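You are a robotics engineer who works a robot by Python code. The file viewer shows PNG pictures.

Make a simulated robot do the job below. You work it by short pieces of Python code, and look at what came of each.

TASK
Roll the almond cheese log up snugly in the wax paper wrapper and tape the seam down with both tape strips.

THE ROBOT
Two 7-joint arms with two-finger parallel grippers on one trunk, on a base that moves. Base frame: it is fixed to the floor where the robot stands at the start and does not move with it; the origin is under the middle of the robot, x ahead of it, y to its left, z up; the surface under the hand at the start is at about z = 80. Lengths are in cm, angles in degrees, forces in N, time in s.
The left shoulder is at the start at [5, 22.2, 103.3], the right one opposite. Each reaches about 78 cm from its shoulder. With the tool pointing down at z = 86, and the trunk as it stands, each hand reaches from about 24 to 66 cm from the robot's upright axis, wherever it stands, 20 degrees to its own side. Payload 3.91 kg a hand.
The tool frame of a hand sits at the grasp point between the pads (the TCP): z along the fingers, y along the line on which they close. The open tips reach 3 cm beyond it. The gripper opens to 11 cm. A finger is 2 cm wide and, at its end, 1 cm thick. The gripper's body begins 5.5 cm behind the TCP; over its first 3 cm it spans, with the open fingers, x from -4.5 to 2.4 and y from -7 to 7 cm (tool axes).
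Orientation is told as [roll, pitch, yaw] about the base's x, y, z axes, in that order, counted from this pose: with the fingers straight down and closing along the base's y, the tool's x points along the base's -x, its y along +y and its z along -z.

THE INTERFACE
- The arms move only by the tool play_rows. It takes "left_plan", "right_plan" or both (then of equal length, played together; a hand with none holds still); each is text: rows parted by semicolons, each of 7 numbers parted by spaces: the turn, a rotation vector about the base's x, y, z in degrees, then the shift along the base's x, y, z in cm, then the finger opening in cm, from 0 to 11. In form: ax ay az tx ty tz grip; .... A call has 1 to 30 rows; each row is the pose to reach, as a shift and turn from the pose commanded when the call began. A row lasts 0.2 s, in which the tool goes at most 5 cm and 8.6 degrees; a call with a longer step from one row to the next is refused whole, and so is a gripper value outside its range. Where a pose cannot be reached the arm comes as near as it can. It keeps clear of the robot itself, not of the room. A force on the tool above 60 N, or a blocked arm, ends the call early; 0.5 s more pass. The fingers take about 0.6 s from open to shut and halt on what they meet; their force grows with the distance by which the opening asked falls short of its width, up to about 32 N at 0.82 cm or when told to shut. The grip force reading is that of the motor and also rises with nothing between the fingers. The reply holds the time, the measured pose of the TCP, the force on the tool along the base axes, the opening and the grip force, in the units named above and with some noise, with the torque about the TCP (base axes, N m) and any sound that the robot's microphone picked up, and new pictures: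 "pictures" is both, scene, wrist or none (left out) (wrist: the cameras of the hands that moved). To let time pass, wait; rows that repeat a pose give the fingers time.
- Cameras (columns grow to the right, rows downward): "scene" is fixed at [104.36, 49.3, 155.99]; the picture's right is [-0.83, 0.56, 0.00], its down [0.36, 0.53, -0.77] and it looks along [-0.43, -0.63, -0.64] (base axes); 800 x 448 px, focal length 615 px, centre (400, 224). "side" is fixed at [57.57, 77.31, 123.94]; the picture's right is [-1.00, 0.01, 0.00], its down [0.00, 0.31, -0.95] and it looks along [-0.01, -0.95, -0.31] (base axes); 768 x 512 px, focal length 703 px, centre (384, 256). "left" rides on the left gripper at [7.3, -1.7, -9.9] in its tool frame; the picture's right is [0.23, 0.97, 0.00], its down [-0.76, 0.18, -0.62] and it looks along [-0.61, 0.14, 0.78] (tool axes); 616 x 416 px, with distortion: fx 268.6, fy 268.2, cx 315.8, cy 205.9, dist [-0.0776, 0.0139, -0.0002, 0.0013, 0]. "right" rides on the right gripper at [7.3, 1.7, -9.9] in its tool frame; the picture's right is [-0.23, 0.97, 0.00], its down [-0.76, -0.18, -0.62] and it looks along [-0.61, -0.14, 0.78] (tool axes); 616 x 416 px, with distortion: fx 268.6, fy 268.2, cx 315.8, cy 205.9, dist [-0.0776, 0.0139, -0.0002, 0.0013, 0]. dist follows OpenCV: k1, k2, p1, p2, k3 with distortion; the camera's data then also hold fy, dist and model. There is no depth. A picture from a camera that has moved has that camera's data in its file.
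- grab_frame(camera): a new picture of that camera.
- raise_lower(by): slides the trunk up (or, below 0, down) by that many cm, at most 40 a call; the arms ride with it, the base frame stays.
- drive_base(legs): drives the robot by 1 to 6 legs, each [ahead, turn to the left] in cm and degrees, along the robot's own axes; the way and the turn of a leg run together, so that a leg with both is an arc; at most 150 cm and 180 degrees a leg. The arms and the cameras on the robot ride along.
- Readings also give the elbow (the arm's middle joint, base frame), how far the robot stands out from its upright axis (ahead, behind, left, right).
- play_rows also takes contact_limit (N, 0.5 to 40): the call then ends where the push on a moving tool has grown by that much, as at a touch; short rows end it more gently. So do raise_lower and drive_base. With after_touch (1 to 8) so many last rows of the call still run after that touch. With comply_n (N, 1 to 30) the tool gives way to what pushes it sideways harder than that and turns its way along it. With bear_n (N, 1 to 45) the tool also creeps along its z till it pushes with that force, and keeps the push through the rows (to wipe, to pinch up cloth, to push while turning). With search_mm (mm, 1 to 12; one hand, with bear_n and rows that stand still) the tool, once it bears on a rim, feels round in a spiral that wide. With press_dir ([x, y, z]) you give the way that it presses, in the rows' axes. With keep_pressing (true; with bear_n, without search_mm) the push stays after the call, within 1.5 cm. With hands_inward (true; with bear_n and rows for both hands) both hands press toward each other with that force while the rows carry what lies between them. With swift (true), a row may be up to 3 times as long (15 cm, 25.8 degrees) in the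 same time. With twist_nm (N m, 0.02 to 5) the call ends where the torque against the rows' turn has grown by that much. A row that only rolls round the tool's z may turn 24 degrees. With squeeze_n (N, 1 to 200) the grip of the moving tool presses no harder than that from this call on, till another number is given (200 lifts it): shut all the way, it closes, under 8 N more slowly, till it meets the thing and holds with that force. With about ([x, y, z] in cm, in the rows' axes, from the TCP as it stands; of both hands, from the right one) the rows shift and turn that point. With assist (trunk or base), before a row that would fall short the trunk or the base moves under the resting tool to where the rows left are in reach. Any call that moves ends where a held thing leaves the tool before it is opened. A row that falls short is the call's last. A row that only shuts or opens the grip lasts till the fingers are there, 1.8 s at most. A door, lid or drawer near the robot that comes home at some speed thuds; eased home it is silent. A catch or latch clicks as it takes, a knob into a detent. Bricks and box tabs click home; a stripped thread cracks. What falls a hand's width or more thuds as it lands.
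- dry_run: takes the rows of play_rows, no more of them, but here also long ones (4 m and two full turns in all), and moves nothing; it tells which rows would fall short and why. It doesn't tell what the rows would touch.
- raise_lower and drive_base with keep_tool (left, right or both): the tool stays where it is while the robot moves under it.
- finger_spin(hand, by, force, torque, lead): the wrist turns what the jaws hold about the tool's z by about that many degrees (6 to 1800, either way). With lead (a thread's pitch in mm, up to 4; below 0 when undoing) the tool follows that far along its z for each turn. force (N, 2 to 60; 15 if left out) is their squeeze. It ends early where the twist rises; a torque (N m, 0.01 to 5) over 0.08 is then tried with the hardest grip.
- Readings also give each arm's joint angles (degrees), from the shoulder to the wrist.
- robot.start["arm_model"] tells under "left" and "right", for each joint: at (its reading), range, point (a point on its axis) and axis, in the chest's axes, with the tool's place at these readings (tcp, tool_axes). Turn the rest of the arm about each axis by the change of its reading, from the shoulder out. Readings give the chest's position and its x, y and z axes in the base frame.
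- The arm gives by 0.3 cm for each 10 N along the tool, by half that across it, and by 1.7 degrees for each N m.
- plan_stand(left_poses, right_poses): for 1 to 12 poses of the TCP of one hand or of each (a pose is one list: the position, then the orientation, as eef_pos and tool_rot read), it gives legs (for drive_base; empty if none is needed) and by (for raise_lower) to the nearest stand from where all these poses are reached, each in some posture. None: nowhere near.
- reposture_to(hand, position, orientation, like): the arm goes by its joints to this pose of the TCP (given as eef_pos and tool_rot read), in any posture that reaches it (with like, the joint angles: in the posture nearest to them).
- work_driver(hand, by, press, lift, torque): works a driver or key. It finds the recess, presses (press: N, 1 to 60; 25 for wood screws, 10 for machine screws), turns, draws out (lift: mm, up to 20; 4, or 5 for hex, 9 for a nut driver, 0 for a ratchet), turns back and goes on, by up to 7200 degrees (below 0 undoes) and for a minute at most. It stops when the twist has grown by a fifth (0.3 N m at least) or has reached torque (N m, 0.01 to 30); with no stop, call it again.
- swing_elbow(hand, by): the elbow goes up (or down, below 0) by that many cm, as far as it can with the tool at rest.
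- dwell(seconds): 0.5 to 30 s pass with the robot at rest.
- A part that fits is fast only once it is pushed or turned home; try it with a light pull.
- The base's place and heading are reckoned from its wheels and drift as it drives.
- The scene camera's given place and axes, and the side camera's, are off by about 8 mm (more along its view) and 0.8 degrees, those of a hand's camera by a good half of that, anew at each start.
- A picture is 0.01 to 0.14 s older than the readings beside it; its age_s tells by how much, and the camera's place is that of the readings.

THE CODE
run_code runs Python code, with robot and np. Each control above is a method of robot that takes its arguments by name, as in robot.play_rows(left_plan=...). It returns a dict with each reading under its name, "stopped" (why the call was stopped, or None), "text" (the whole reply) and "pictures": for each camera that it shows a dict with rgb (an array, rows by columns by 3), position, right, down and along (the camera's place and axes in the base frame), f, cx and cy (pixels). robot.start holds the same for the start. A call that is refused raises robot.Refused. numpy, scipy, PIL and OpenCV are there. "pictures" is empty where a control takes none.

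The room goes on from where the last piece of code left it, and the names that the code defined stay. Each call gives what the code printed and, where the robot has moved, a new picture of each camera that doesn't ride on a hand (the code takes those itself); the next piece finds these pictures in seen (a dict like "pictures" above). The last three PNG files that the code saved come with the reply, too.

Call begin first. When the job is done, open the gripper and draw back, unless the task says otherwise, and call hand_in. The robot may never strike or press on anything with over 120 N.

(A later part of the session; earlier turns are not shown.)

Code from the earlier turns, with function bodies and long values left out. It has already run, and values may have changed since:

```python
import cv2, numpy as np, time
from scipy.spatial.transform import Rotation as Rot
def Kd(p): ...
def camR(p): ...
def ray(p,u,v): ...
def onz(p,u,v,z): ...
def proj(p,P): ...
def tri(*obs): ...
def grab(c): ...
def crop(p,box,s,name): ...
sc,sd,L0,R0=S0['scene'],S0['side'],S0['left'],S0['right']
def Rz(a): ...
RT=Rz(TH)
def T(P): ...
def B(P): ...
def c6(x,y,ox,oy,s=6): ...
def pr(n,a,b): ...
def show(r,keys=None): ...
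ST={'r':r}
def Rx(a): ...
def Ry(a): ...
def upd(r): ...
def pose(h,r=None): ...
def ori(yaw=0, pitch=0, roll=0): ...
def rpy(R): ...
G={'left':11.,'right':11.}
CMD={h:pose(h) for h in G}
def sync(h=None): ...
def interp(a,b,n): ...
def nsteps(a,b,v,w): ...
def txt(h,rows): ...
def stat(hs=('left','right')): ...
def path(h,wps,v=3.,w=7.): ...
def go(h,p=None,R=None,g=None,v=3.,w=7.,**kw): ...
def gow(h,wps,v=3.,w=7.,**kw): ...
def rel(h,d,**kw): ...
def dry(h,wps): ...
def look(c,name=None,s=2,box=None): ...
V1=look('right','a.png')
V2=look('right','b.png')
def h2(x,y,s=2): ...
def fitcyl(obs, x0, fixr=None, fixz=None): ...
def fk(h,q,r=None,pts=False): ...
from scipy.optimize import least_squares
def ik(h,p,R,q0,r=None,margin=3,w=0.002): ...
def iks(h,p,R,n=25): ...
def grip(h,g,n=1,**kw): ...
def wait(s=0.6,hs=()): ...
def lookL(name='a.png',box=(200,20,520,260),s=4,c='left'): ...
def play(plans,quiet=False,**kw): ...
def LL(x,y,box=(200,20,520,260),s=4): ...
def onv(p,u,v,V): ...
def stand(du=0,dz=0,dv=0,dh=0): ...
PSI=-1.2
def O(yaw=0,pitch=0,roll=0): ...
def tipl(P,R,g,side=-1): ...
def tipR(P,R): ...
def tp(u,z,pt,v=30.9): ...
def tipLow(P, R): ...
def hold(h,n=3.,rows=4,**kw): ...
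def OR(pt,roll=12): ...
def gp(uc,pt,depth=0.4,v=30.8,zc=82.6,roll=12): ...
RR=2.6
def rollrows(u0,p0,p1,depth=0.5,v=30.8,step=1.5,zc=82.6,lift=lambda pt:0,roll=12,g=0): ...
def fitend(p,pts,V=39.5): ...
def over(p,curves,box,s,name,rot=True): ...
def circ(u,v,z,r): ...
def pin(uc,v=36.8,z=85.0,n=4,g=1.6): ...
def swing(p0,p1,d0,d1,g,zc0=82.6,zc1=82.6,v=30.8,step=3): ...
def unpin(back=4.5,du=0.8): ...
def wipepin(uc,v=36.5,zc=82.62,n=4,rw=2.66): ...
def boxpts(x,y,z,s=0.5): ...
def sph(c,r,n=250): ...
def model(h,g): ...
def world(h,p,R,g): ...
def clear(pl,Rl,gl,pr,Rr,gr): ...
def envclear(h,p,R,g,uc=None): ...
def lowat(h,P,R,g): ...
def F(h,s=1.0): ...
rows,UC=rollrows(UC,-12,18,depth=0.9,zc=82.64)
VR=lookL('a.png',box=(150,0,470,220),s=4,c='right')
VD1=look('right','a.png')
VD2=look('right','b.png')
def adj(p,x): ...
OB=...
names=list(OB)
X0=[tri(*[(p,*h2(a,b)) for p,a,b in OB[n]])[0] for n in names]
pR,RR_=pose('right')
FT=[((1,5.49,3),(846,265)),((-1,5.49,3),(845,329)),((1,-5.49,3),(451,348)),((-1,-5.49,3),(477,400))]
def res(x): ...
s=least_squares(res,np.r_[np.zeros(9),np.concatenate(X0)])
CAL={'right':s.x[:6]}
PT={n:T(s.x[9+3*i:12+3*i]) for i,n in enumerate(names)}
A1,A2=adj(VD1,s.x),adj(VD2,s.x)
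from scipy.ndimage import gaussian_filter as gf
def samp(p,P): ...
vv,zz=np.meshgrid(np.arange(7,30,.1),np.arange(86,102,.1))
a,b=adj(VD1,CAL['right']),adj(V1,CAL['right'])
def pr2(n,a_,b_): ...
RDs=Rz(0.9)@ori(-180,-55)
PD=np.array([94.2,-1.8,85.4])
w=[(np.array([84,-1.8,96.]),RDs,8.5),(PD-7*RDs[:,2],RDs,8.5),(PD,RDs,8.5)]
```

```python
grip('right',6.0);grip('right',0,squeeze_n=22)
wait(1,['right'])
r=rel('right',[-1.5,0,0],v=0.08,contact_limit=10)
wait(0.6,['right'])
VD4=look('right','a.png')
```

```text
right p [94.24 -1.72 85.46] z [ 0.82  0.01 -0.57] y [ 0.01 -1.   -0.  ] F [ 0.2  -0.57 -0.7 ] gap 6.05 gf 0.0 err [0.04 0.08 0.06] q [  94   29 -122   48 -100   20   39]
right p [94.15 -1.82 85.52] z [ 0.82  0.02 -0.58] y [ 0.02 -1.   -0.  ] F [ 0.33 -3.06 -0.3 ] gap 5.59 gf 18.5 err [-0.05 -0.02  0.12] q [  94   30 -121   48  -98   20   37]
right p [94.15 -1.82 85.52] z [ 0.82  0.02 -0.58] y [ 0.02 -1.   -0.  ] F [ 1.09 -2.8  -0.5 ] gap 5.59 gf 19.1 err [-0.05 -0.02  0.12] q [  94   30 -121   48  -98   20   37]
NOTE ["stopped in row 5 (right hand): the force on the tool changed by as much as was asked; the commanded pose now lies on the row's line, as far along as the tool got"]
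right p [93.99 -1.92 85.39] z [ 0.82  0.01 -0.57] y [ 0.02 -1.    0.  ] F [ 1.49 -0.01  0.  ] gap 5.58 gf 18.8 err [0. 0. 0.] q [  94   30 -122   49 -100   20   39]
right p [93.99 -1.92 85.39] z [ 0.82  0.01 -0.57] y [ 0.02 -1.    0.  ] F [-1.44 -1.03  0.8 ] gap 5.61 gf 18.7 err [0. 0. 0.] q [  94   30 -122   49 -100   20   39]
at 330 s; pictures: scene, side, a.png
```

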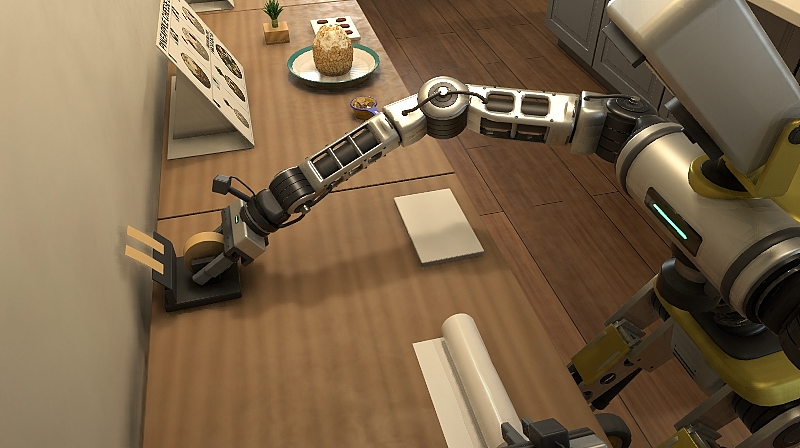

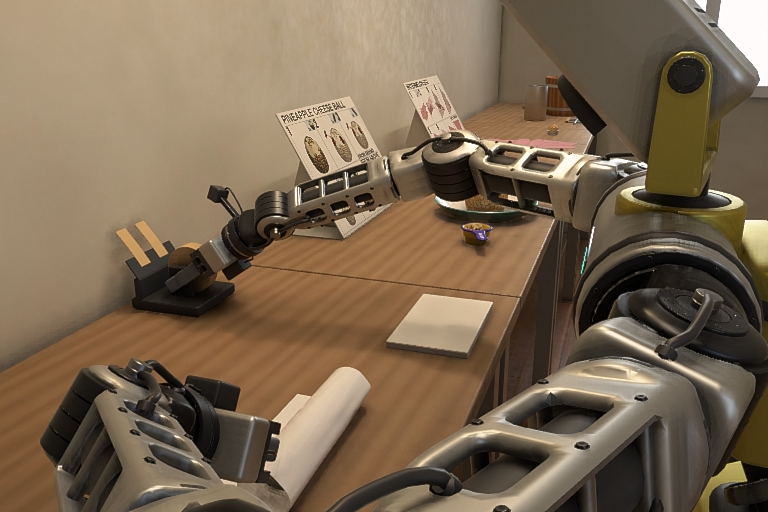

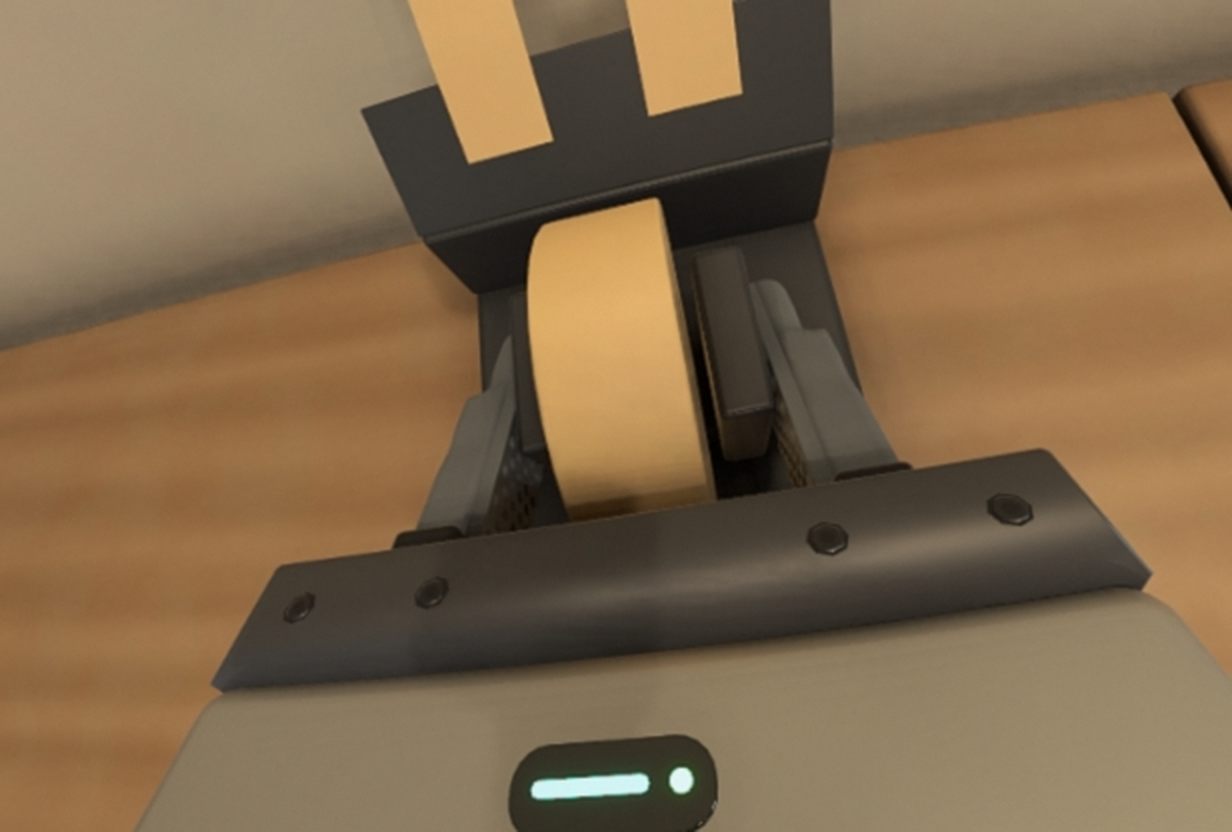

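```python
sb=grab('side')
r=rel('right',[0,0,1.2],v=0.06,contact_limit=16)
wait(0.6,['right'])
VD5=look('right','a.png')
sa=grab('side')
print(np.abs(sa['rgb'][225:320,110:170].astype(int)-sb['rgb'][225:320,110:170]).mean())
```

```text
NOTE ["stopped in row 18 (right hand): the force on the tool changed by as much as was asked; the commanded pose now lies on the row's line, as far along as the tool got"]
right p [94.08 -1.74 85.44] z [ 0.81  0.01 -0.58] y [ 0.02 -1.    0.  ] F [ -3.73  -0.25 -10.9 ] gap 5.61 gf 18.6 err [0. 0. 0.] q [  94   30 -121   48  -98   21   37]
right p [94.12 -1.75 85.39] z [ 0.82  0.02 -0.58] y [ 0.02 -1.    0.  ] F [ -3.51   0.04 -11.3 ] gap 5.59 gf 18.8 err [ 0.03 -0.01 -0.05] q [  94   30 -121   49  -99   20   38]
4.08374269005848
at 335 s; pictures: scene, side, a.png
```

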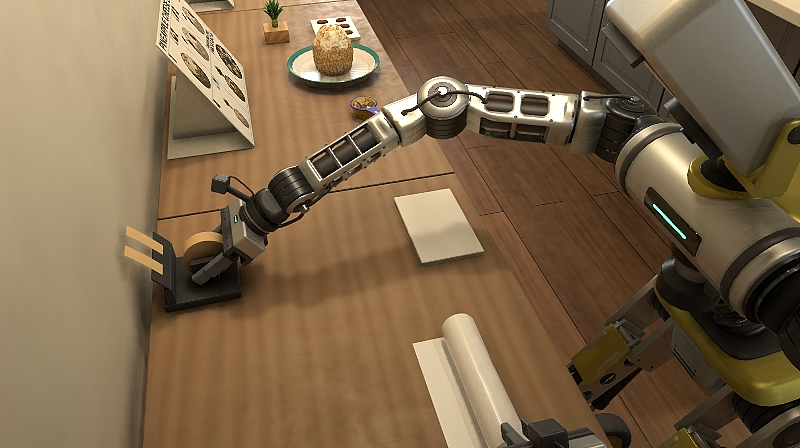

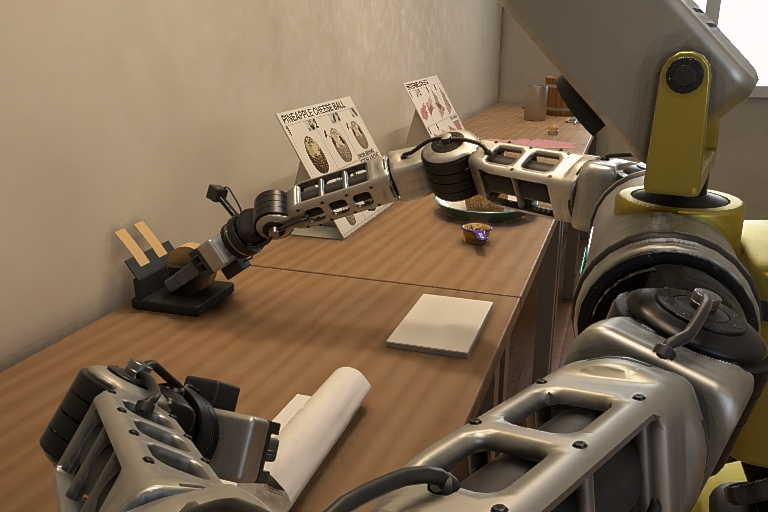

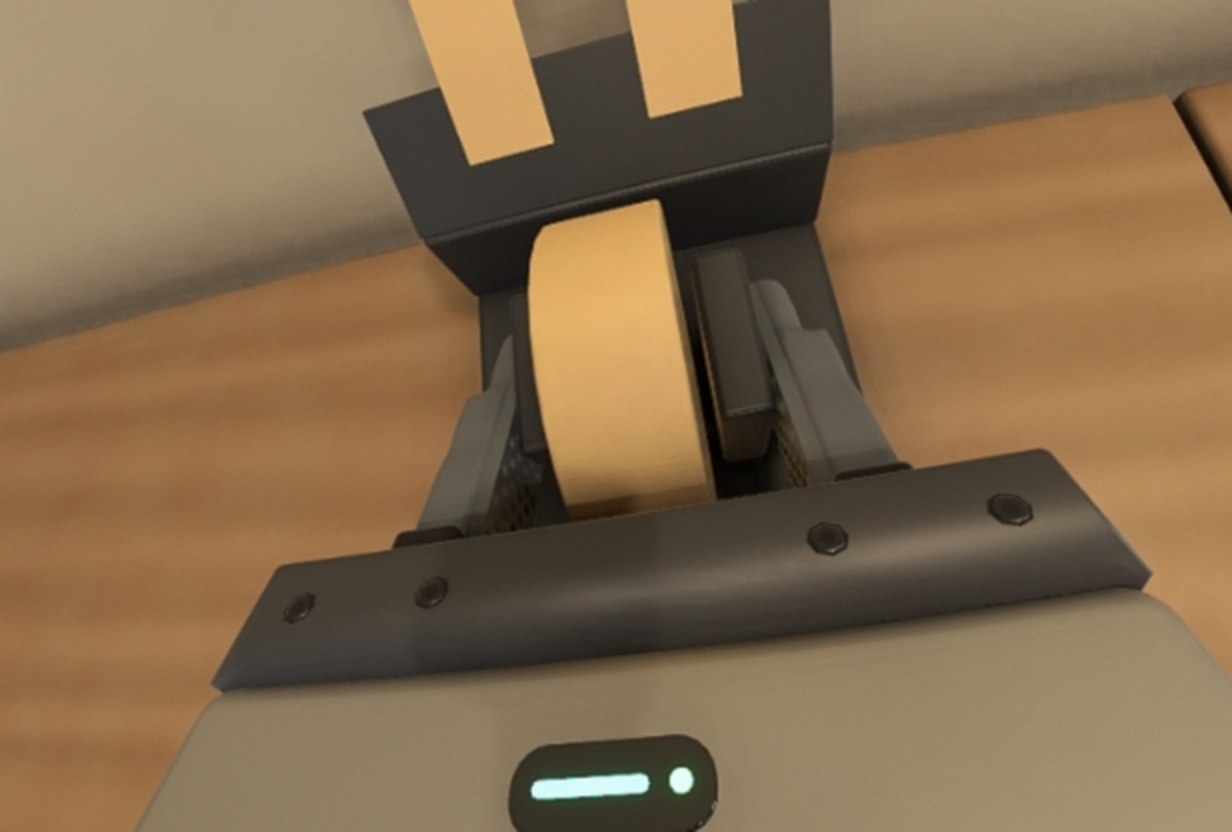

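```python
sync('right')
rel('right',[0,0,-0.1],v=0.1)
grip('right',8.5,3)
sync('right');G['right']=8.5
go('right',PD-9*RDs[:,2],RDs,v=1)
go('right',[84,12,96],ori(-180,-80),0,v=2,w=5)
go('left',[56,54,94],ori(-90,0,-45),v=1.5)
o,rr=ray(adj(VR,CAL['right']),*LL(815,60,(150,0,470,220),4));o,rr=T(o),T(rr);print('corner',o+rr*(152-o[1])/rr[1])
r=upd(robot.drive_base(legs=[[7,0]],keep_tool='left',contact_limit=10))
print([l for l in r['text'].split('\n') if not l.startswith(('left_','right_'))]);sync();stat()
print(T(list(r['robot x, y, heading'][:2])+[0]))
```

```text
right p [94.25 -1.77 85.68] z [ 0.82  0.02 -0.57] y [ 0.02 -1.    0.  ] F [ -5.1    0.65 -10.  ] gap 5.59 gf 18.8 err [ 0.13 -0.02  0.39] q [  94   30 -121   48  -99   20   38]
right p [94.08 -1.66 85.59] z [ 0.82  0.02 -0.57] y [ 0.02 -1.    0.  ] F [-0.55  0.66 -0.3 ] gap 8.47 gf 0.0 err [-0.04  0.09  0.3 ] q [  94   30 -121   49 -100   20   39]
right p [86.75 -1.93 90.8 ] z [ 0.82  0.01 -0.57] y [ 0.01 -1.   -0.  ] F [ 0.2  -0.57  0.7 ] gap 8.47 gf 0.1 err [-0.08 -0.01  0.24] q [ 108   46 -124   80 -123   30   62]
NOTE ['right hand out of reach, approached as far as the arm can: row 7 (row 7: joint 5 at its end (1 is at the shoulder); short by 1.9 cm and 3.0 degrees)']
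right p [84.89  8.38 94.72] z [ 0.96 -0.   -0.28] y [-0. -1. -0.] F [-0.41 -0.04 -0.4 ] gap 2.17 gf 0.1 err [ 0.89 -3.62 -1.28] q [ 108   39 -123   96 -164   48  105]
left p [55.93 53.95 93.84] z [ 0.   -0.7  -0.71] y [1.   0.01 0.  ] F [ 0.33 -0.63 -0.1 ] gap 1.61 gf 0.0 err [-0.07 -0.05 -0.16] q [ 114   83 -109  113  -46   72  115]
corner [106.84 152.    73.51]
['clock: 344.9', 'trunk travel left (down, up): [-28.1, 20.1]', 'robot x, y, heading: [34.05, 17.9, -19.2]', 'stands out: [68.3, 29.3, 58.2, 47.0]', 'chest position: [34.58, 18.15, 103.84]', 'chest axes: [[0.9444, -0.3289, 0.0003], [0.3289, 0.9444, 0.0], [-0.0003, 0.0001, 1.0]]']
left p [55.9  54.04 93.72] z [ 0.   -0.7  -0.71] y [1.   0.01 0.  ] F [-0.78 -0.49  0.2 ] gap 1.61 gf 0.1 err [0. 0. 0.] q [ 114   96 -105  127  -48   75  119]
right p [91.63  8.38 94.79] z [ 0.96 -0.   -0.28] y [-0. -1. -0.] F [ 0.5   0.07 -0.1 ] gap 1.09 gf 0.0 err [0. 0. 0.] q [ 108   39 -123   96 -164   48  105]
[26.22 28.15  0.  ]
at 345 s; pictures: scene, side
```

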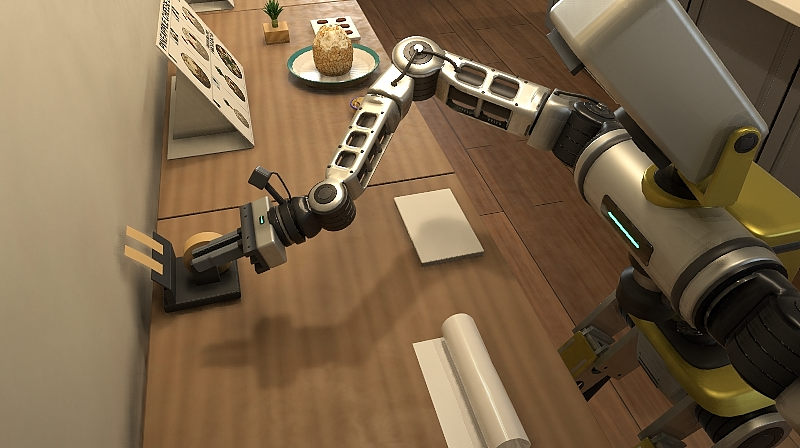

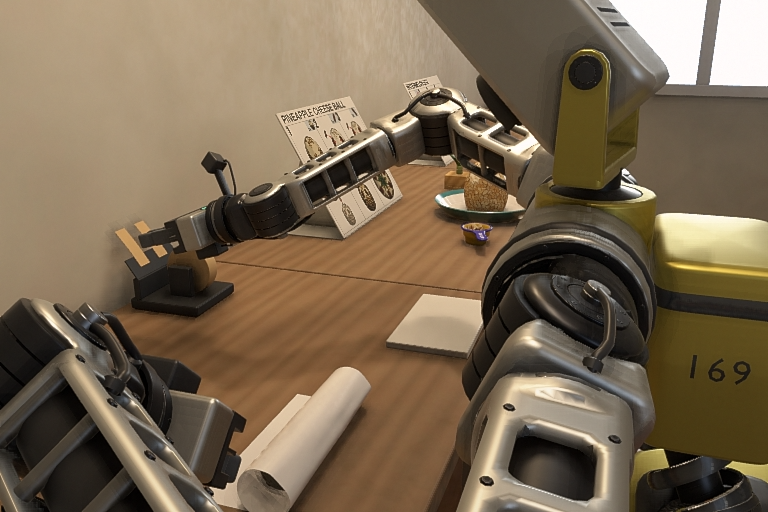

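```python
G['right']=0
Rw=ori(-180,-68)
w=[(np.array([97,11.5,95.]),Rw,0),(np.array([101.3,11.5,94.]),Rw,0),(np.array([108,11.5,94.]),Rw,0)]
dry('right',w)
gow('right',w[:2],v=1.2,w=4)
wait(0.5,['right'])
r=gow('right',w[2:],v=0.22,contact_limit=3)
p,R=pose('right');Fw,_=world('right',p,R,0);print('most forward point',Fw[:,0].max())
VW=look('right','a.png')
rel('right',[-4,0,0],v=1)
```

```text
right hand would fall short: row 3 (row 3: the arm is stretched; short by 0.7 cm and 0.0 degrees; no clear posture reaches the last pose from here; it does with the base 10.0 cm ahead and 0.0 to the left; with assist the robot looks for a place from which the rows are in reach)
right p [101.52  11.63  93.87] z [ 0.93  0.   -0.37] y [ 0. -1.  0.] F [ 0.29 -0.53  0.1 ] gap 0.02 gf 22.9 err [ 0.22  0.13 -0.13] q [ 103   20 -124   60 -141   31   89]
right p [101.48  11.62  93.89] z [ 0.93  0.   -0.37] y [ 0. -1.  0.] F [ 0.42 -0.59  0.  ] gap 0.02 gf 23.7 err [ 0.18  0.12 -0.11] q [ 103   20 -124   61 -141   31   89]
NOTE ["stopped in row 12 (right hand): the force on the tool changed by as much as was asked; the commanded pose now lies on the row's line, as far along as the tool got"]
right p [103.72  11.47  94.05] z [ 0.93  0.   -0.37] y [ 0. -1.  0.] F [-1.38 -0.59  0.3 ] gap 0.02 gf 23.7 err [0. 0. 0.] q [ 101   15 -124   50 -134   27   82]
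most forward point 106.87448033112838
right p [99.72 11.43 93.93] z [ 0.93 -0.   -0.37] y [ 0. -1.  0.] F [-0.7   0.18  0.3 ] gap 0.02 gf 23.8 err [-0.   -0.04 -0.12] q [ 104   23 -122   68 -145   35   91]
at 352 s; pictures: scene, side, a.png
```

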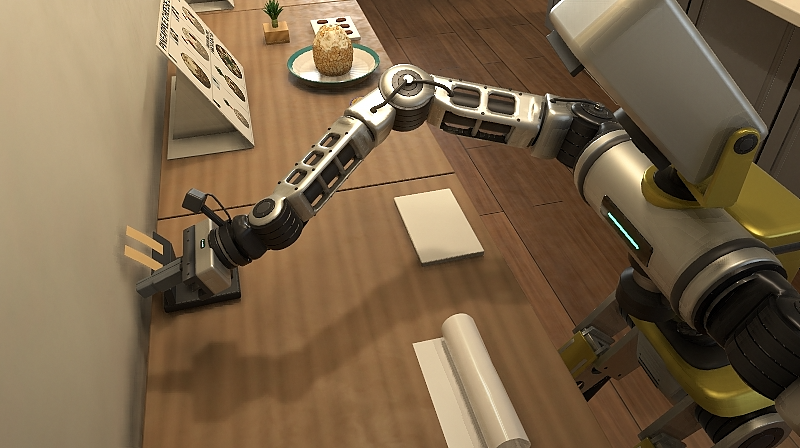

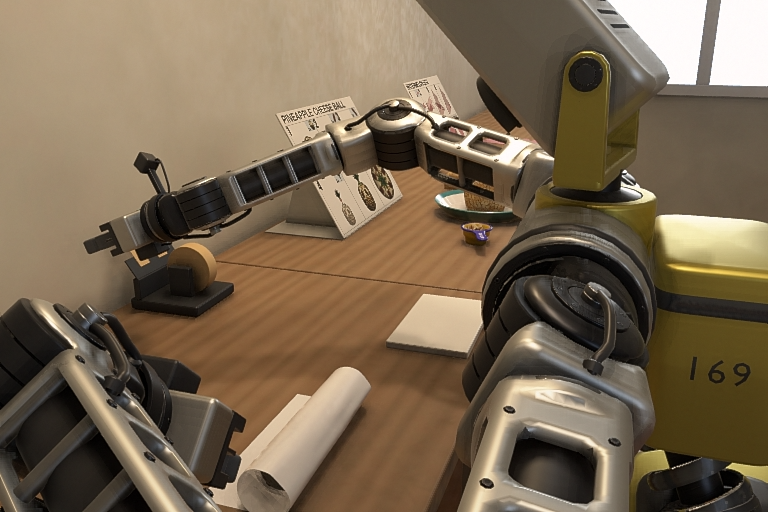

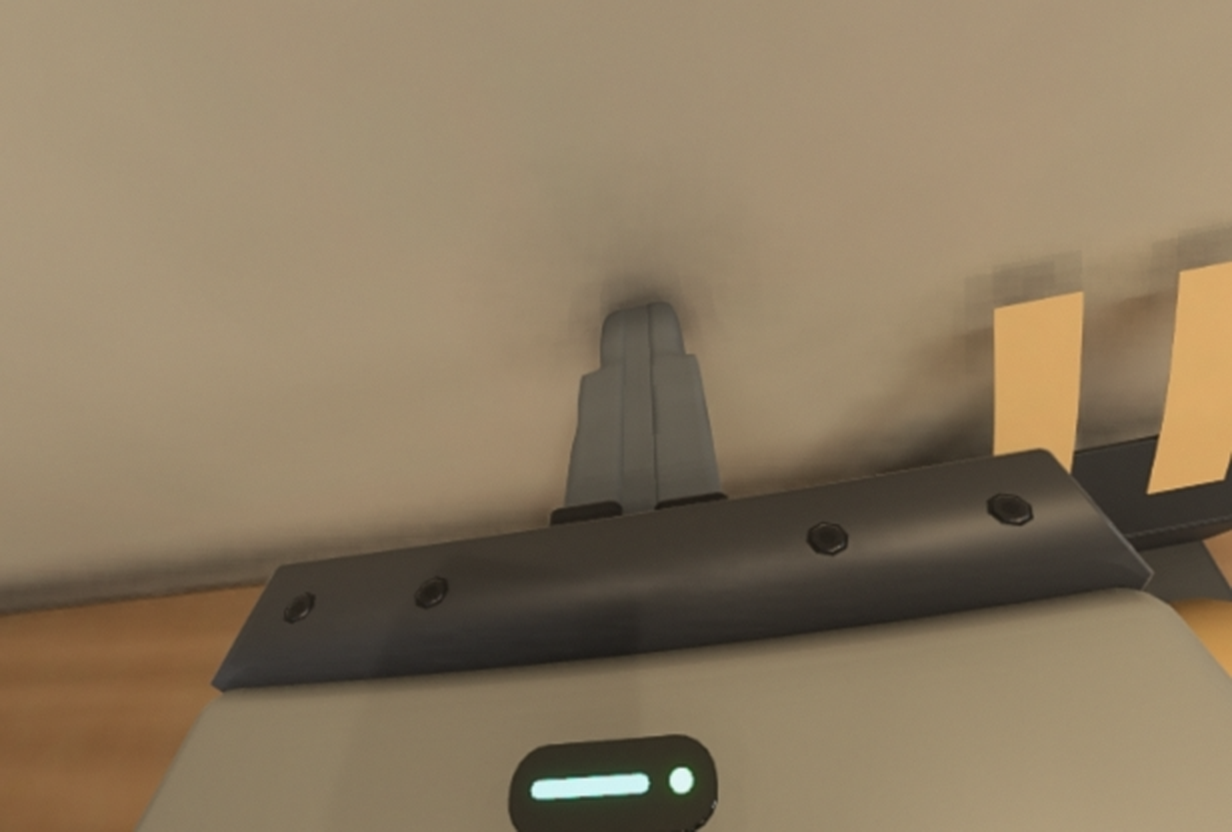

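```python
A=adj(VW,CAL['right'])
print(proj(A,B([PT['s1TL'],PT['s1TR'],PT['s2TL']]))*2,'seen (994,309) (1083,291) (1180,271)')
for n,q in [('s1TL',(994,309)),('s1TR',(1083,291)),('s2TL',(1180,271))]: print(n,T(onz(A,*h2(*q),92.1)),PT[n])
WALL=106.75
sS=np.array([0.627,0,0.779]);nS=np.array([-0.779,0,0.627])
ED=np.array([102.75,0,88.15])
def sdbox(P,c,h,R=np.eye(3)):
    q=np.abs((P-c)@R)-h;return np.linalg.norm(np.maximum(q,0),axis=1)+np.minimum(q.max(1),0)
Rpl=np.c_[sS,[0,1,0],nS]
def sddisp(P):
    d=[sdbox(P,np.array([96.6,-1.8,80.8]),np.array([6.1,6.05,.85])),sdbox(P,np.array([101.3,-1.7,83.5]),np.array([.8,6.05,2.2])),
       sdbox(P,ED+[0,-1.6,0]-1.9*sS-0.2*nS,np.array([1.9,6.05,.2]),Rpl),sdbox(P,np.array([95.2,-1.8,84.2]),np.array([2.1,2.85,2.7]))]
    q=np.c_[np.hypot(P[:,0]-95.2,P[:,2]-86.2)-4.1,np.abs(P[:,1]+1.8)-1.3]
    d.append(np.linalg.norm(np.maximum(q,0),axis=1)+np.minimum(q.max(1),0))
    return np.min(d,axis=0)
def dclear(h,p,R,g):
    Fp,Bd=world(h,p,R,g)
    return np.round([WALL-Fp[:,0].max(),WALL-Bd[:,0].max(),sddisp(Fp).min(),sddisp(Bd).min(),Bd[:,2].min()-80],2)
def sideR(a,e,b,sg=1):
    # tool heads along -sg*v, yawed a toward the wall, raised by e; closing axis as near the normal of a strip bent up by b
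    z=np.array([np.sin(np.radians(a))*np.cos(np.radians(e)),-sg*np.cos(np.radians(a))*np.cos(np.radians(e)),np.sin(np.radians(e))])
    n=Ry(-b)@nS;y=n-(n@z)*z;y/=np.linalg.norm(y);y*=sg
    return np.c_[np.cross(y,z),y,z]
for vS in (0.95,-4.05):
  for a,e,b in [(25,0,0),(30,0,0),(30,10,0),(35,0,0),(35,10,0),(40,10,0),(30,0,15),(35,0,15),(25,0,25),(35,-10,15)]:
    R=sideR(a,e,b);c=ED+[0,vS,0]+3.6*(Ry(-b)@sS);p=c-2.0*R[:,2]
    print(vS,(a,e,b),'twist',round(np.degrees(np.arcsin(R[1,1]))),'skew',round(np.degrees(np.arcsin(R[:,2]@(Ry(-b)@sS)))),'wallF,wallB,dispF,dispB,tab',dclear('right',p,R,0.1),'wrist',p-19*R[:,2])
```

```text
[[1004.07  305.47]
 [1094.72  287.15]
 [1188.66  266.36]] seen (994,309) (1083,291) (1180,271)
s1TL [105.74   2.43  92.1 ] [105.76   2.14  92.11]
s1TR [105.77   0.05  92.1 ] [105.78  -0.25  92.14]
s2TL [105.83  -2.55  92.1 ] [105.92  -2.86  92.07]
0.95 (25, 0, 0) twist -18 skew 15 wallF,wallB,dispF,dispB,tab [ 0.01 -0.39  1.48  3.25  5.37] wrist [96.13 19.98 90.95]
0.95 (30, 0, 0) twist -21 skew 18 wallF,wallB,dispF,dispB,tab [-0.01  0.47  1.22  3.08  5.31] wrist [94.51 19.14 90.95]
0.95 (30, 10, 0) twist -14 skew 26 wallF,wallB,dispF,dispB,tab [-0.01  0.3   0.58  2.17  2.53] wrist [94.67 18.86 87.31]
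0.95 (35, 0, 0) twist -24 skew 21 wallF,wallB,dispF,dispB,tab [-0.02  1.34  1.05  2.9   5.25] wrist [92.96 18.15 90.95]
0.95 (35, 10, 0) twist -16 skew 29 wallF,wallB,dispF,dispB,tab [-0.02  1.13  0.28  1.92  2.53] wrist [93.15 17.89 87.31]
0.95 (40, 10, 0) twist -18 skew 32 wallF,wallB,dispF,dispB,tab [-0.01  1.96  0.3   1.62  2.55] wrist [91.71 16.79 87.31]
0.95 (30, 0, 15) twist -26 skew 12 wallF,wallB,dispF,dispB,tab [0.84 0.99 1.77 3.63 6.62] wrist [93.7  19.14 91.44]
0.95 (35, 0, 15) twist -30 skew 13 wallF,wallB,dispF,dispB,tab [0.83 1.84 1.69 3.55 6.58] wrist [92.16 18.15 91.44]
0.95 (25, 0, 25) twist -24 skew 6 wallF,wallB,dispF,dispB,tab [1.56 0.82 2.19 4.   6.79] wrist [94.74 19.98 91.65]
0.95 (35, -10, 15) twist -36 skew 4 wallF,wallB,dispF,dispB,tab [0.82 1.74 2.36 4.49 8.11] wrist [92.34 17.89 95.09]
-4.05 (25, 0, 0) twist -18 skew 15 wallF,wallB,dispF,dispB,tab [ 0.01 -0.39  1.03 -0.17  5.37] wrist [96.13 14.98 90.95]
-4.05 (30, 0, 0) twist -21 skew 18 wallF,wallB,dispF,dispB,tab [-0.01  0.47  1.02 -0.1   5.31] wrist [94.51 14.14 90.95]
-4.05 (30, 10, 0) twist -14 skew 26 wallF,wallB,dispF,dispB,tab [-0.01  0.3   0.08 -0.55  2.53] wrist [94.67 13.86 87.31]
-4.05 (35, 0, 0) twist -24 skew 21 wallF,wallB,dispF,dispB,tab [-0.02  1.34  1.   -0.1   5.25] wrist [92.96 13.15 90.95]
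-4.05 (35, 10, 0) twist -16 skew 29 wallF,wallB,dispF,dispB,tab [-0.02  1.13  0.2  -0.79  2.53] wrist [93.15 12.89 87.31]
-4.05 (40, 10, 0) twist -18 skew 32 wallF,wallB,dispF,dispB,tab [-0.01  1.96  0.3  -0.74  2.55] wrist [91.71 11.79 87.31]
-4.05 (30, 0, 15) twist -26 skew 12 wallF,wallB,dispF,dispB,tab [ 0.84  0.99  1.7  -0.11  6.62] wrist [93.7  14.14 91.44]
-4.05 (35, 0, 15) twist -30 skew 13 wallF,wallB,dispF,dispB,tab [ 0.83  1.84  1.68 -0.01  6.58] wrist [92.16 13.15 91.44]
-4.05 (25, 0, 25) twist -24 skew 6 wallF,wallB,dispF,dispB,tab [1.56 0.82 2.13 0.22 6.79] wrist [94.74 14.98 91.65]
-4.05 (35, -10, 15) twist -36 skew 4 wallF,wallB,dispF,dispB,tab [0.82 1.74 2.36 0.59 8.11] wrist [92.34 12.89 95.09]
at 352 s; pictures: none, as the robot has not moved
```

```python
stat()
look('scene','a.png',1.5)
look('right','b.png',2)
look('side','c.png',1.5)
```

```text
left p [56.   53.98 93.67] z [ 0.   -0.7  -0.71] y [ 1.    0.01 -0.  ] F [ 0.76 -0.37 -0.5 ] gap 1.61 gf 0.0 err [ 0.1  -0.06 -0.05] q [ 114   96 -105  127  -48   75  120]
right p [99.72 11.43 93.93] z [ 0.93 -0.   -0.37] y [ 0. -1.  0.] F [-0.7   0.18  0.3 ] gap 0.02 gf 23.8 err [-0.   -0.04 -0.12] q [ 104   23 -122   68 -145   35   91]
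at 352 s; pictures: a.png, b.png, c.png
```

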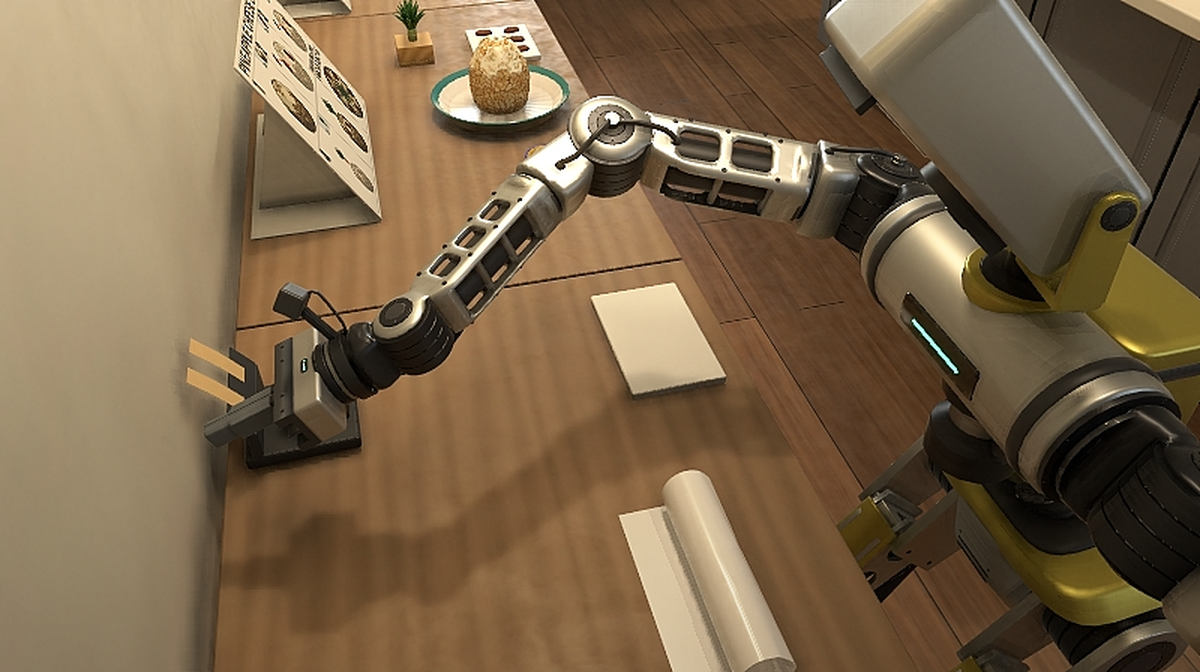

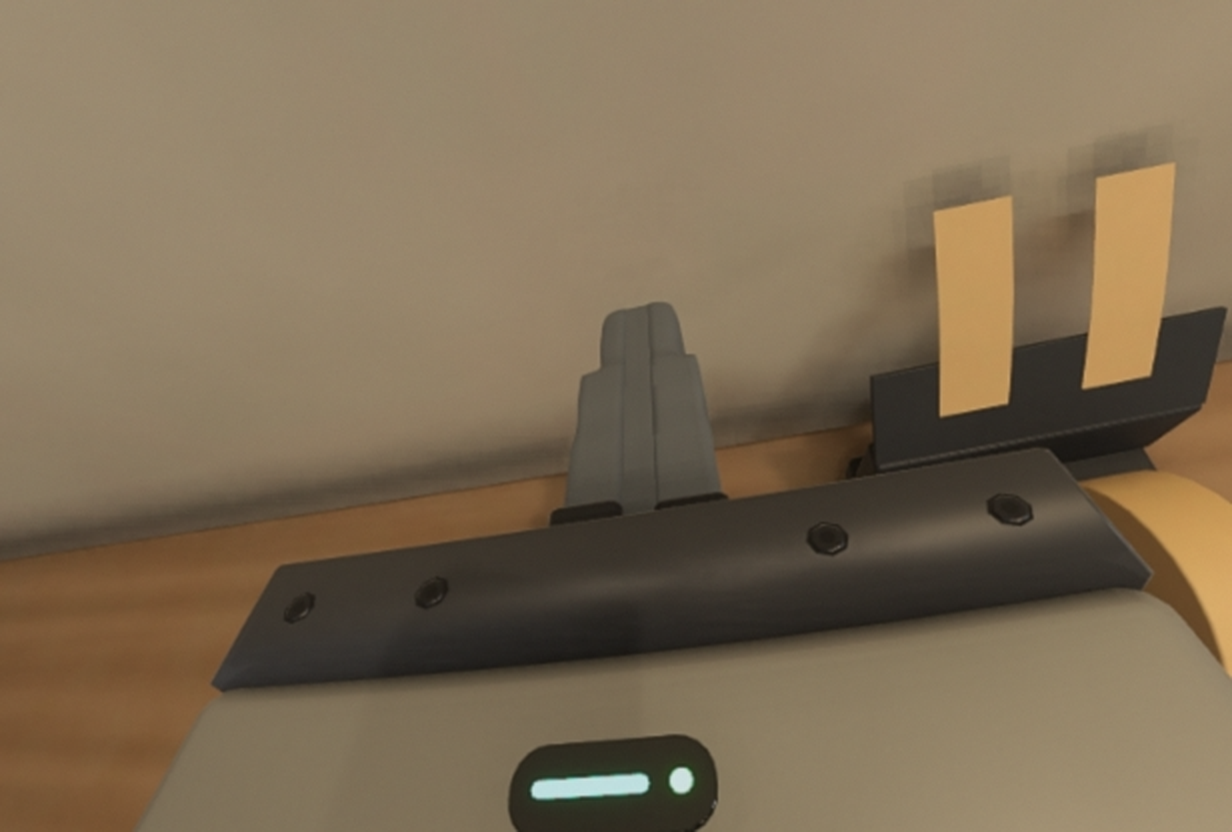

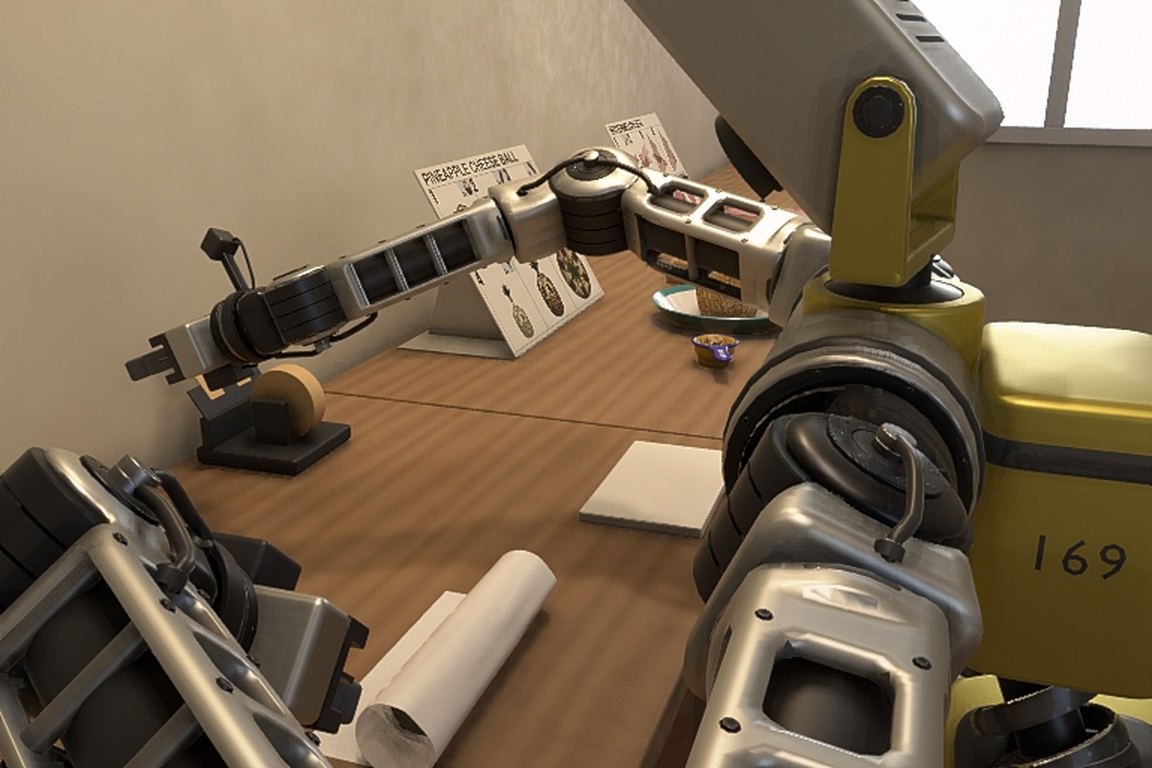

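```python
def hookR(t,a0=38,e0=30,inc=24):
    # t=0: side entry (camera low, on the left); t=1: in line from above, leaning to the robot by inc
    R0=Rz(a0)@ori(-90,0,-(90-e0)); R1=ori(-90,-inc,0)
    rv=Rot.from_matrix(R1@R0.T).as_rotvec()
    return Rot.from_rotvec(rv*t).as_matrix()@R0
def farT(P,R,g): # P: middle of the tip edge of the far (+y) finger's inner face
    return np.array(P,float)-3*R[:,2]-g/2*R[:,1]
def hookpath(vc,g=1.4):
    vl=vc+1.2;R0=hookR(0)
    top=lambda C:np.array(C,float)+R0[:,0]   # from the upper tip corner to the tip middle
    W=[(top([104.8,vl+2.0,90.3]),0),(top([104.9,vl-0.3,90.2]),0),(top([104.4,vl-1.3,90.3]),0),(top([104.0,vl-2.0,90.6]),0),
       ([103.5,vc-0.3,90.2],.2),([103.2,vc-0.2,90.6],.45),([103.0,vc-0.1,90.9],.7),([102.9,vc,91.1],1)]
    return [(farT(P,hookR(t),g),hookR(t),g) for P,t in W]
print(hookR(0).round(2))
for vc in [1.25,-3.75]:
    for p,R,g in hookpath(vc): print(p.round(1),dclear('right',p,R,g))
def standat(u,v,hd,z=103.8):
    r=dict(ST['r']); r['chest position']=list(B([u,v,z])); r['chest axes']=list((RT@Rz(hd)).T); return r
print(T(ST['r']['chest position']),[T(a) for a in ST['r']['chest axes']])
for st in [(29,28,15),(28,28,20),(28,24,20)]:
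    r=standat(*st);print(st)
    q=np.array([104,23,-122,68,-145,35,0.])
    for p,R,g in hookpath(1.25)[::-1]:
        q,e=ik('right',p,R,q,r);print(q.round().astype(int),round(e,2),fk('right',q,r,pts=True)[3].round())
print(ST['r']['text'][-900:])
```

```text
[[-0.31  0.79  0.53]
 [ 0.39  0.62 -0.68]
 [-0.87 -0.   -0.5 ]]
[102.3   6.5  90.9] [1.16 2.16 0.42 8.02 6.98]
[102.4   4.2  90.8] [1.06 2.06 0.32 5.89 6.88]
[101.9   3.2  90.9] [1.56 2.56 0.42 5.05 6.98]
[101.5   2.5  91.2] [1.96 2.96 0.86 4.6  7.28]
[101.5   2.4  92. ] [ 2.15  2.65  1.3   5.33 10.73]
[101.3   2.1  92.8] [ 2.48  2.54  1.8   5.97 14.13]
[101.1   1.7  93.3] [ 2.74  2.57  2.23  6.29 15.24]
[101.    1.2  93.6] [ 2.94  2.83  2.63  6.12 16.3 ]
[102.3   1.5  90.9] [1.16 2.16 0.42 3.5  6.98]
[102.4  -0.8  90.8] [1.06 2.06 0.32 1.52 6.88]
[101.9  -1.8  90.9] [1.56 2.56 0.42 1.34 6.98]
[101.5  -2.5  91.2] [1.96 2.96 0.86 1.56 7.28]
[101.5  -2.6  92. ] [ 2.15  2.65  1.3   2.8  10.73]
[101.3  -2.9  92.8] [ 2.48  2.54  1.8   4.03 14.13]
[101.1  -3.3  93.3] [ 2.74  2.57  2.23  5.1  15.24]
[101.   -3.8  93.6] [ 2.94  2.83  2.63  6.12 16.3 ]
[ 26.59  28.44 103.94] [array([1., 0., 0.]), array([-0.,  1.,  0.]), array([-0., -0.,  1.])]
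(29, 28, 15)
[ 103   47 -100   51  -91   72  -70] 0.0 [ 66.  -6. 108.]
[ 105   42 -107   54 -102   75  -72] 0.0 [ 66.  -4. 109.]
[ 105   38 -114   57 -111   77  -73] 0.0 [ 67.  -2. 109.]
[ 105   35 -120   59 -120   78  -74] 0.0 [ 68.  -1. 109.]
[ 104   32 -126   61 -127   80  -75] 0.0 [ 68.   1. 109.]
[ 103   30 -125   59 -126   79  -75] 0.0 [ 68.   1. 108.]
[ 102   28 -125   56 -126   79  -76] 0.0 [ 69.   3. 108.]
[ 101   25 -124   54 -125   81  -76] 0.0 [ 69.   4. 108.]
(28, 28, 20)
[ 105   54 -103   54  -91   72  -70] 0.0 [ 66.  -6. 108.]
[ 107   49 -110   57 -102   75  -71] 0.0 [ 67.  -4. 109.]
[ 107   46 -116   60 -111   77  -73] 0.0 [ 67.  -3. 110.]
[ 107   42 -122   63 -121   79  -74] 0.0 [ 68.  -1. 109.]
[ 106   40 -127   65 -128   80  -74] 0.0 [ 68.   0. 109.]
[ 104   38 -127   63 -128   80  -74] 0.0 [ 69.   1. 109.]
[ 103   36 -126   60 -127   80  -75] 0.0 [ 69.   2. 108.]
[ 103   33 -126   58 -126   81  -74] 0.0 [ 69.   4. 108.]
(28, 24, 20)
[ 105   51 -104   56  -91   72  -64] 0.0 [ 66.  -9. 109.]
[ 107   45 -110   57 -102   76  -67] 0.0 [ 67.  -6. 110.]
[ 107   40 -116   59 -110   79  -69] 0.0 [ 68.  -4. 110.]
[ 106   36 -123   60 -118   81  -71] 0.0 [ 69.  -2. 110.]
[ 105   33 -128   62 -125   82  -73] 0.0 [ 69.  -1. 109.]
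[ 104   32 -128   59 -124   82  -73] 0.0 [ 69.   0. 109.]
[ 103   30 -127   56 -124   81  -74] 0.0 [ 70.   1. 108.]
[ 102   26 -126   54 -123   83  -74] 0.0 [ 70.   3. 108.]
eft_eef_pos: [70.69, 32.44, 93.67]
left_tool_rot: [-0.1, -44.8, -108.9]
left_wrist_force: [0.6, -0.6, -0.5]
left_ft_torque: [0.01, -0.01, -0.03]
left_finger_gap: 1.61
left_grip_force: 0.0
left_joint angles: [114.2, 96.2, -105.0, 127.0, -48.2, 75.1, 119.6]
left_elbow: [55.25, 65.89, 102.76]
right_eef_pos: [97.89, -22.17, 93.93]
right_tool_rot: [0.1, 68.1, 160.8]
right_wrist_force: [-0.6, 0.4, 0.3]
right_ft_torque: [0.03, -0.02, 0.0]
right_finger_gap: 0.02
right_grip_force: 23.8
right_joint angles: [103.8, 23.3, -121.8, 67.9, -145.3, 35.2, 91.4]
right_elbow: [54.52, -23.45, 109.78]
right joints allow a turn about the tool's z of: [130.0, -280.0]
trunk travel left (down, up): [-28.0, 20.2]
robot x, y, heading: [34.06, 17.9, -19.2]
stands out: [76.3, 29.3, 58.2, 39.9]
chest position: [34.49, 18.05, 103.94]
chest axes: [[0.9444, -0.3289, 0.0001], [0.3289, 0.9444, 0.0001], [-0.0001, 0.0, 1.0]]
at 352 s; pictures: none, as the robot has not moved
```

```python
print(UC,RR,PSI)
P0,R0=gp(UC,-12,0.9)
wps=[([90,12,99],ori(-180,-50)),([72,20,100],ori(-135,-25)),(P0+[-1.5,0,8],R0)]
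dry('right',wps)
q=np.array(ST['r']['right_joint angles'])
for p,R in wps+[(P0,R0),gp(UC+1.7,26,0.9)]:
    q,e=ik('right',np.array(p,float),R,q);print(q.round().astype(int),round(e,2),fk('right',q,pts=True)[3].round(),clear(*CMD['left'],1.6,np.array(p,float),R,8))
```

```text
57.56135681655558 2.6 -1.2
every row is in reach
[ 118   32 -117   88 -112   52   69] 0.0 [ 55.  -8. 115.] 42.04
[ 127   30 -107  108  -83   76   31] 0.0 [ 53.  -7. 120.] 29.66
[120  18 -99 128 -82  66  20] 0.0 [ 57.  -1. 118.] 17.36
[ 111   15 -110  128  -99   61   25] 0.0 [ 59.   0. 114.] 13.7
[ 91  19 -96  97 -62  78 -12] 0.0 [ 60.  -2. 104.] 16.1
at 352 s; pictures: scene, side
```

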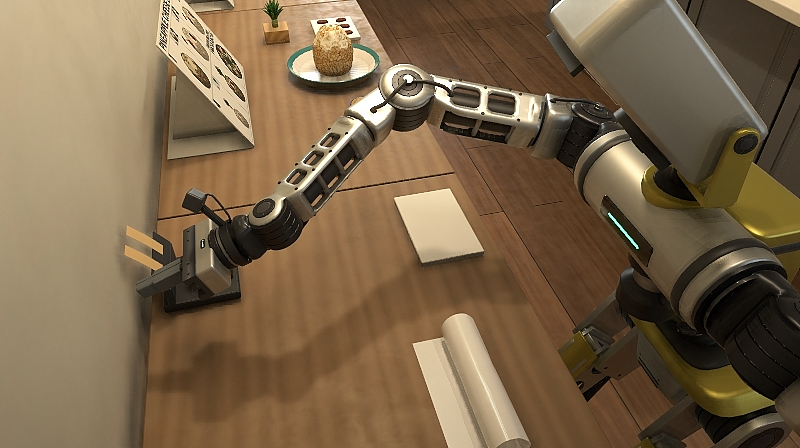

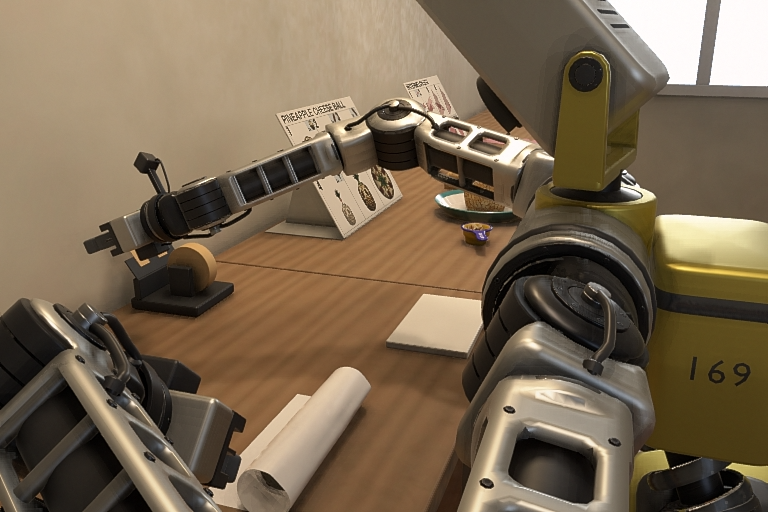

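```python
gow('right',[(wps[0][0],wps[0][1],0),(wps[1][0],wps[1][1],4),(wps[2][0],wps[2][1],7.5)],v=2.5,w=5)
pr=look('right','a.png',2)
pl=lookL('b.png')
```

```text
right p [55.58 30.28 92.45] z [ 0.21  0.21 -0.96] y [ 0.98 -0.02  0.21] F [-0.13  0.38 -0.4 ] gap 7.54 gf 0.2 err [-0.04  0.1  -0.14] q [ 125   17 -103  128  -80   61   19]
at 357 s; pictures: scene, side, a.png, b.png
```

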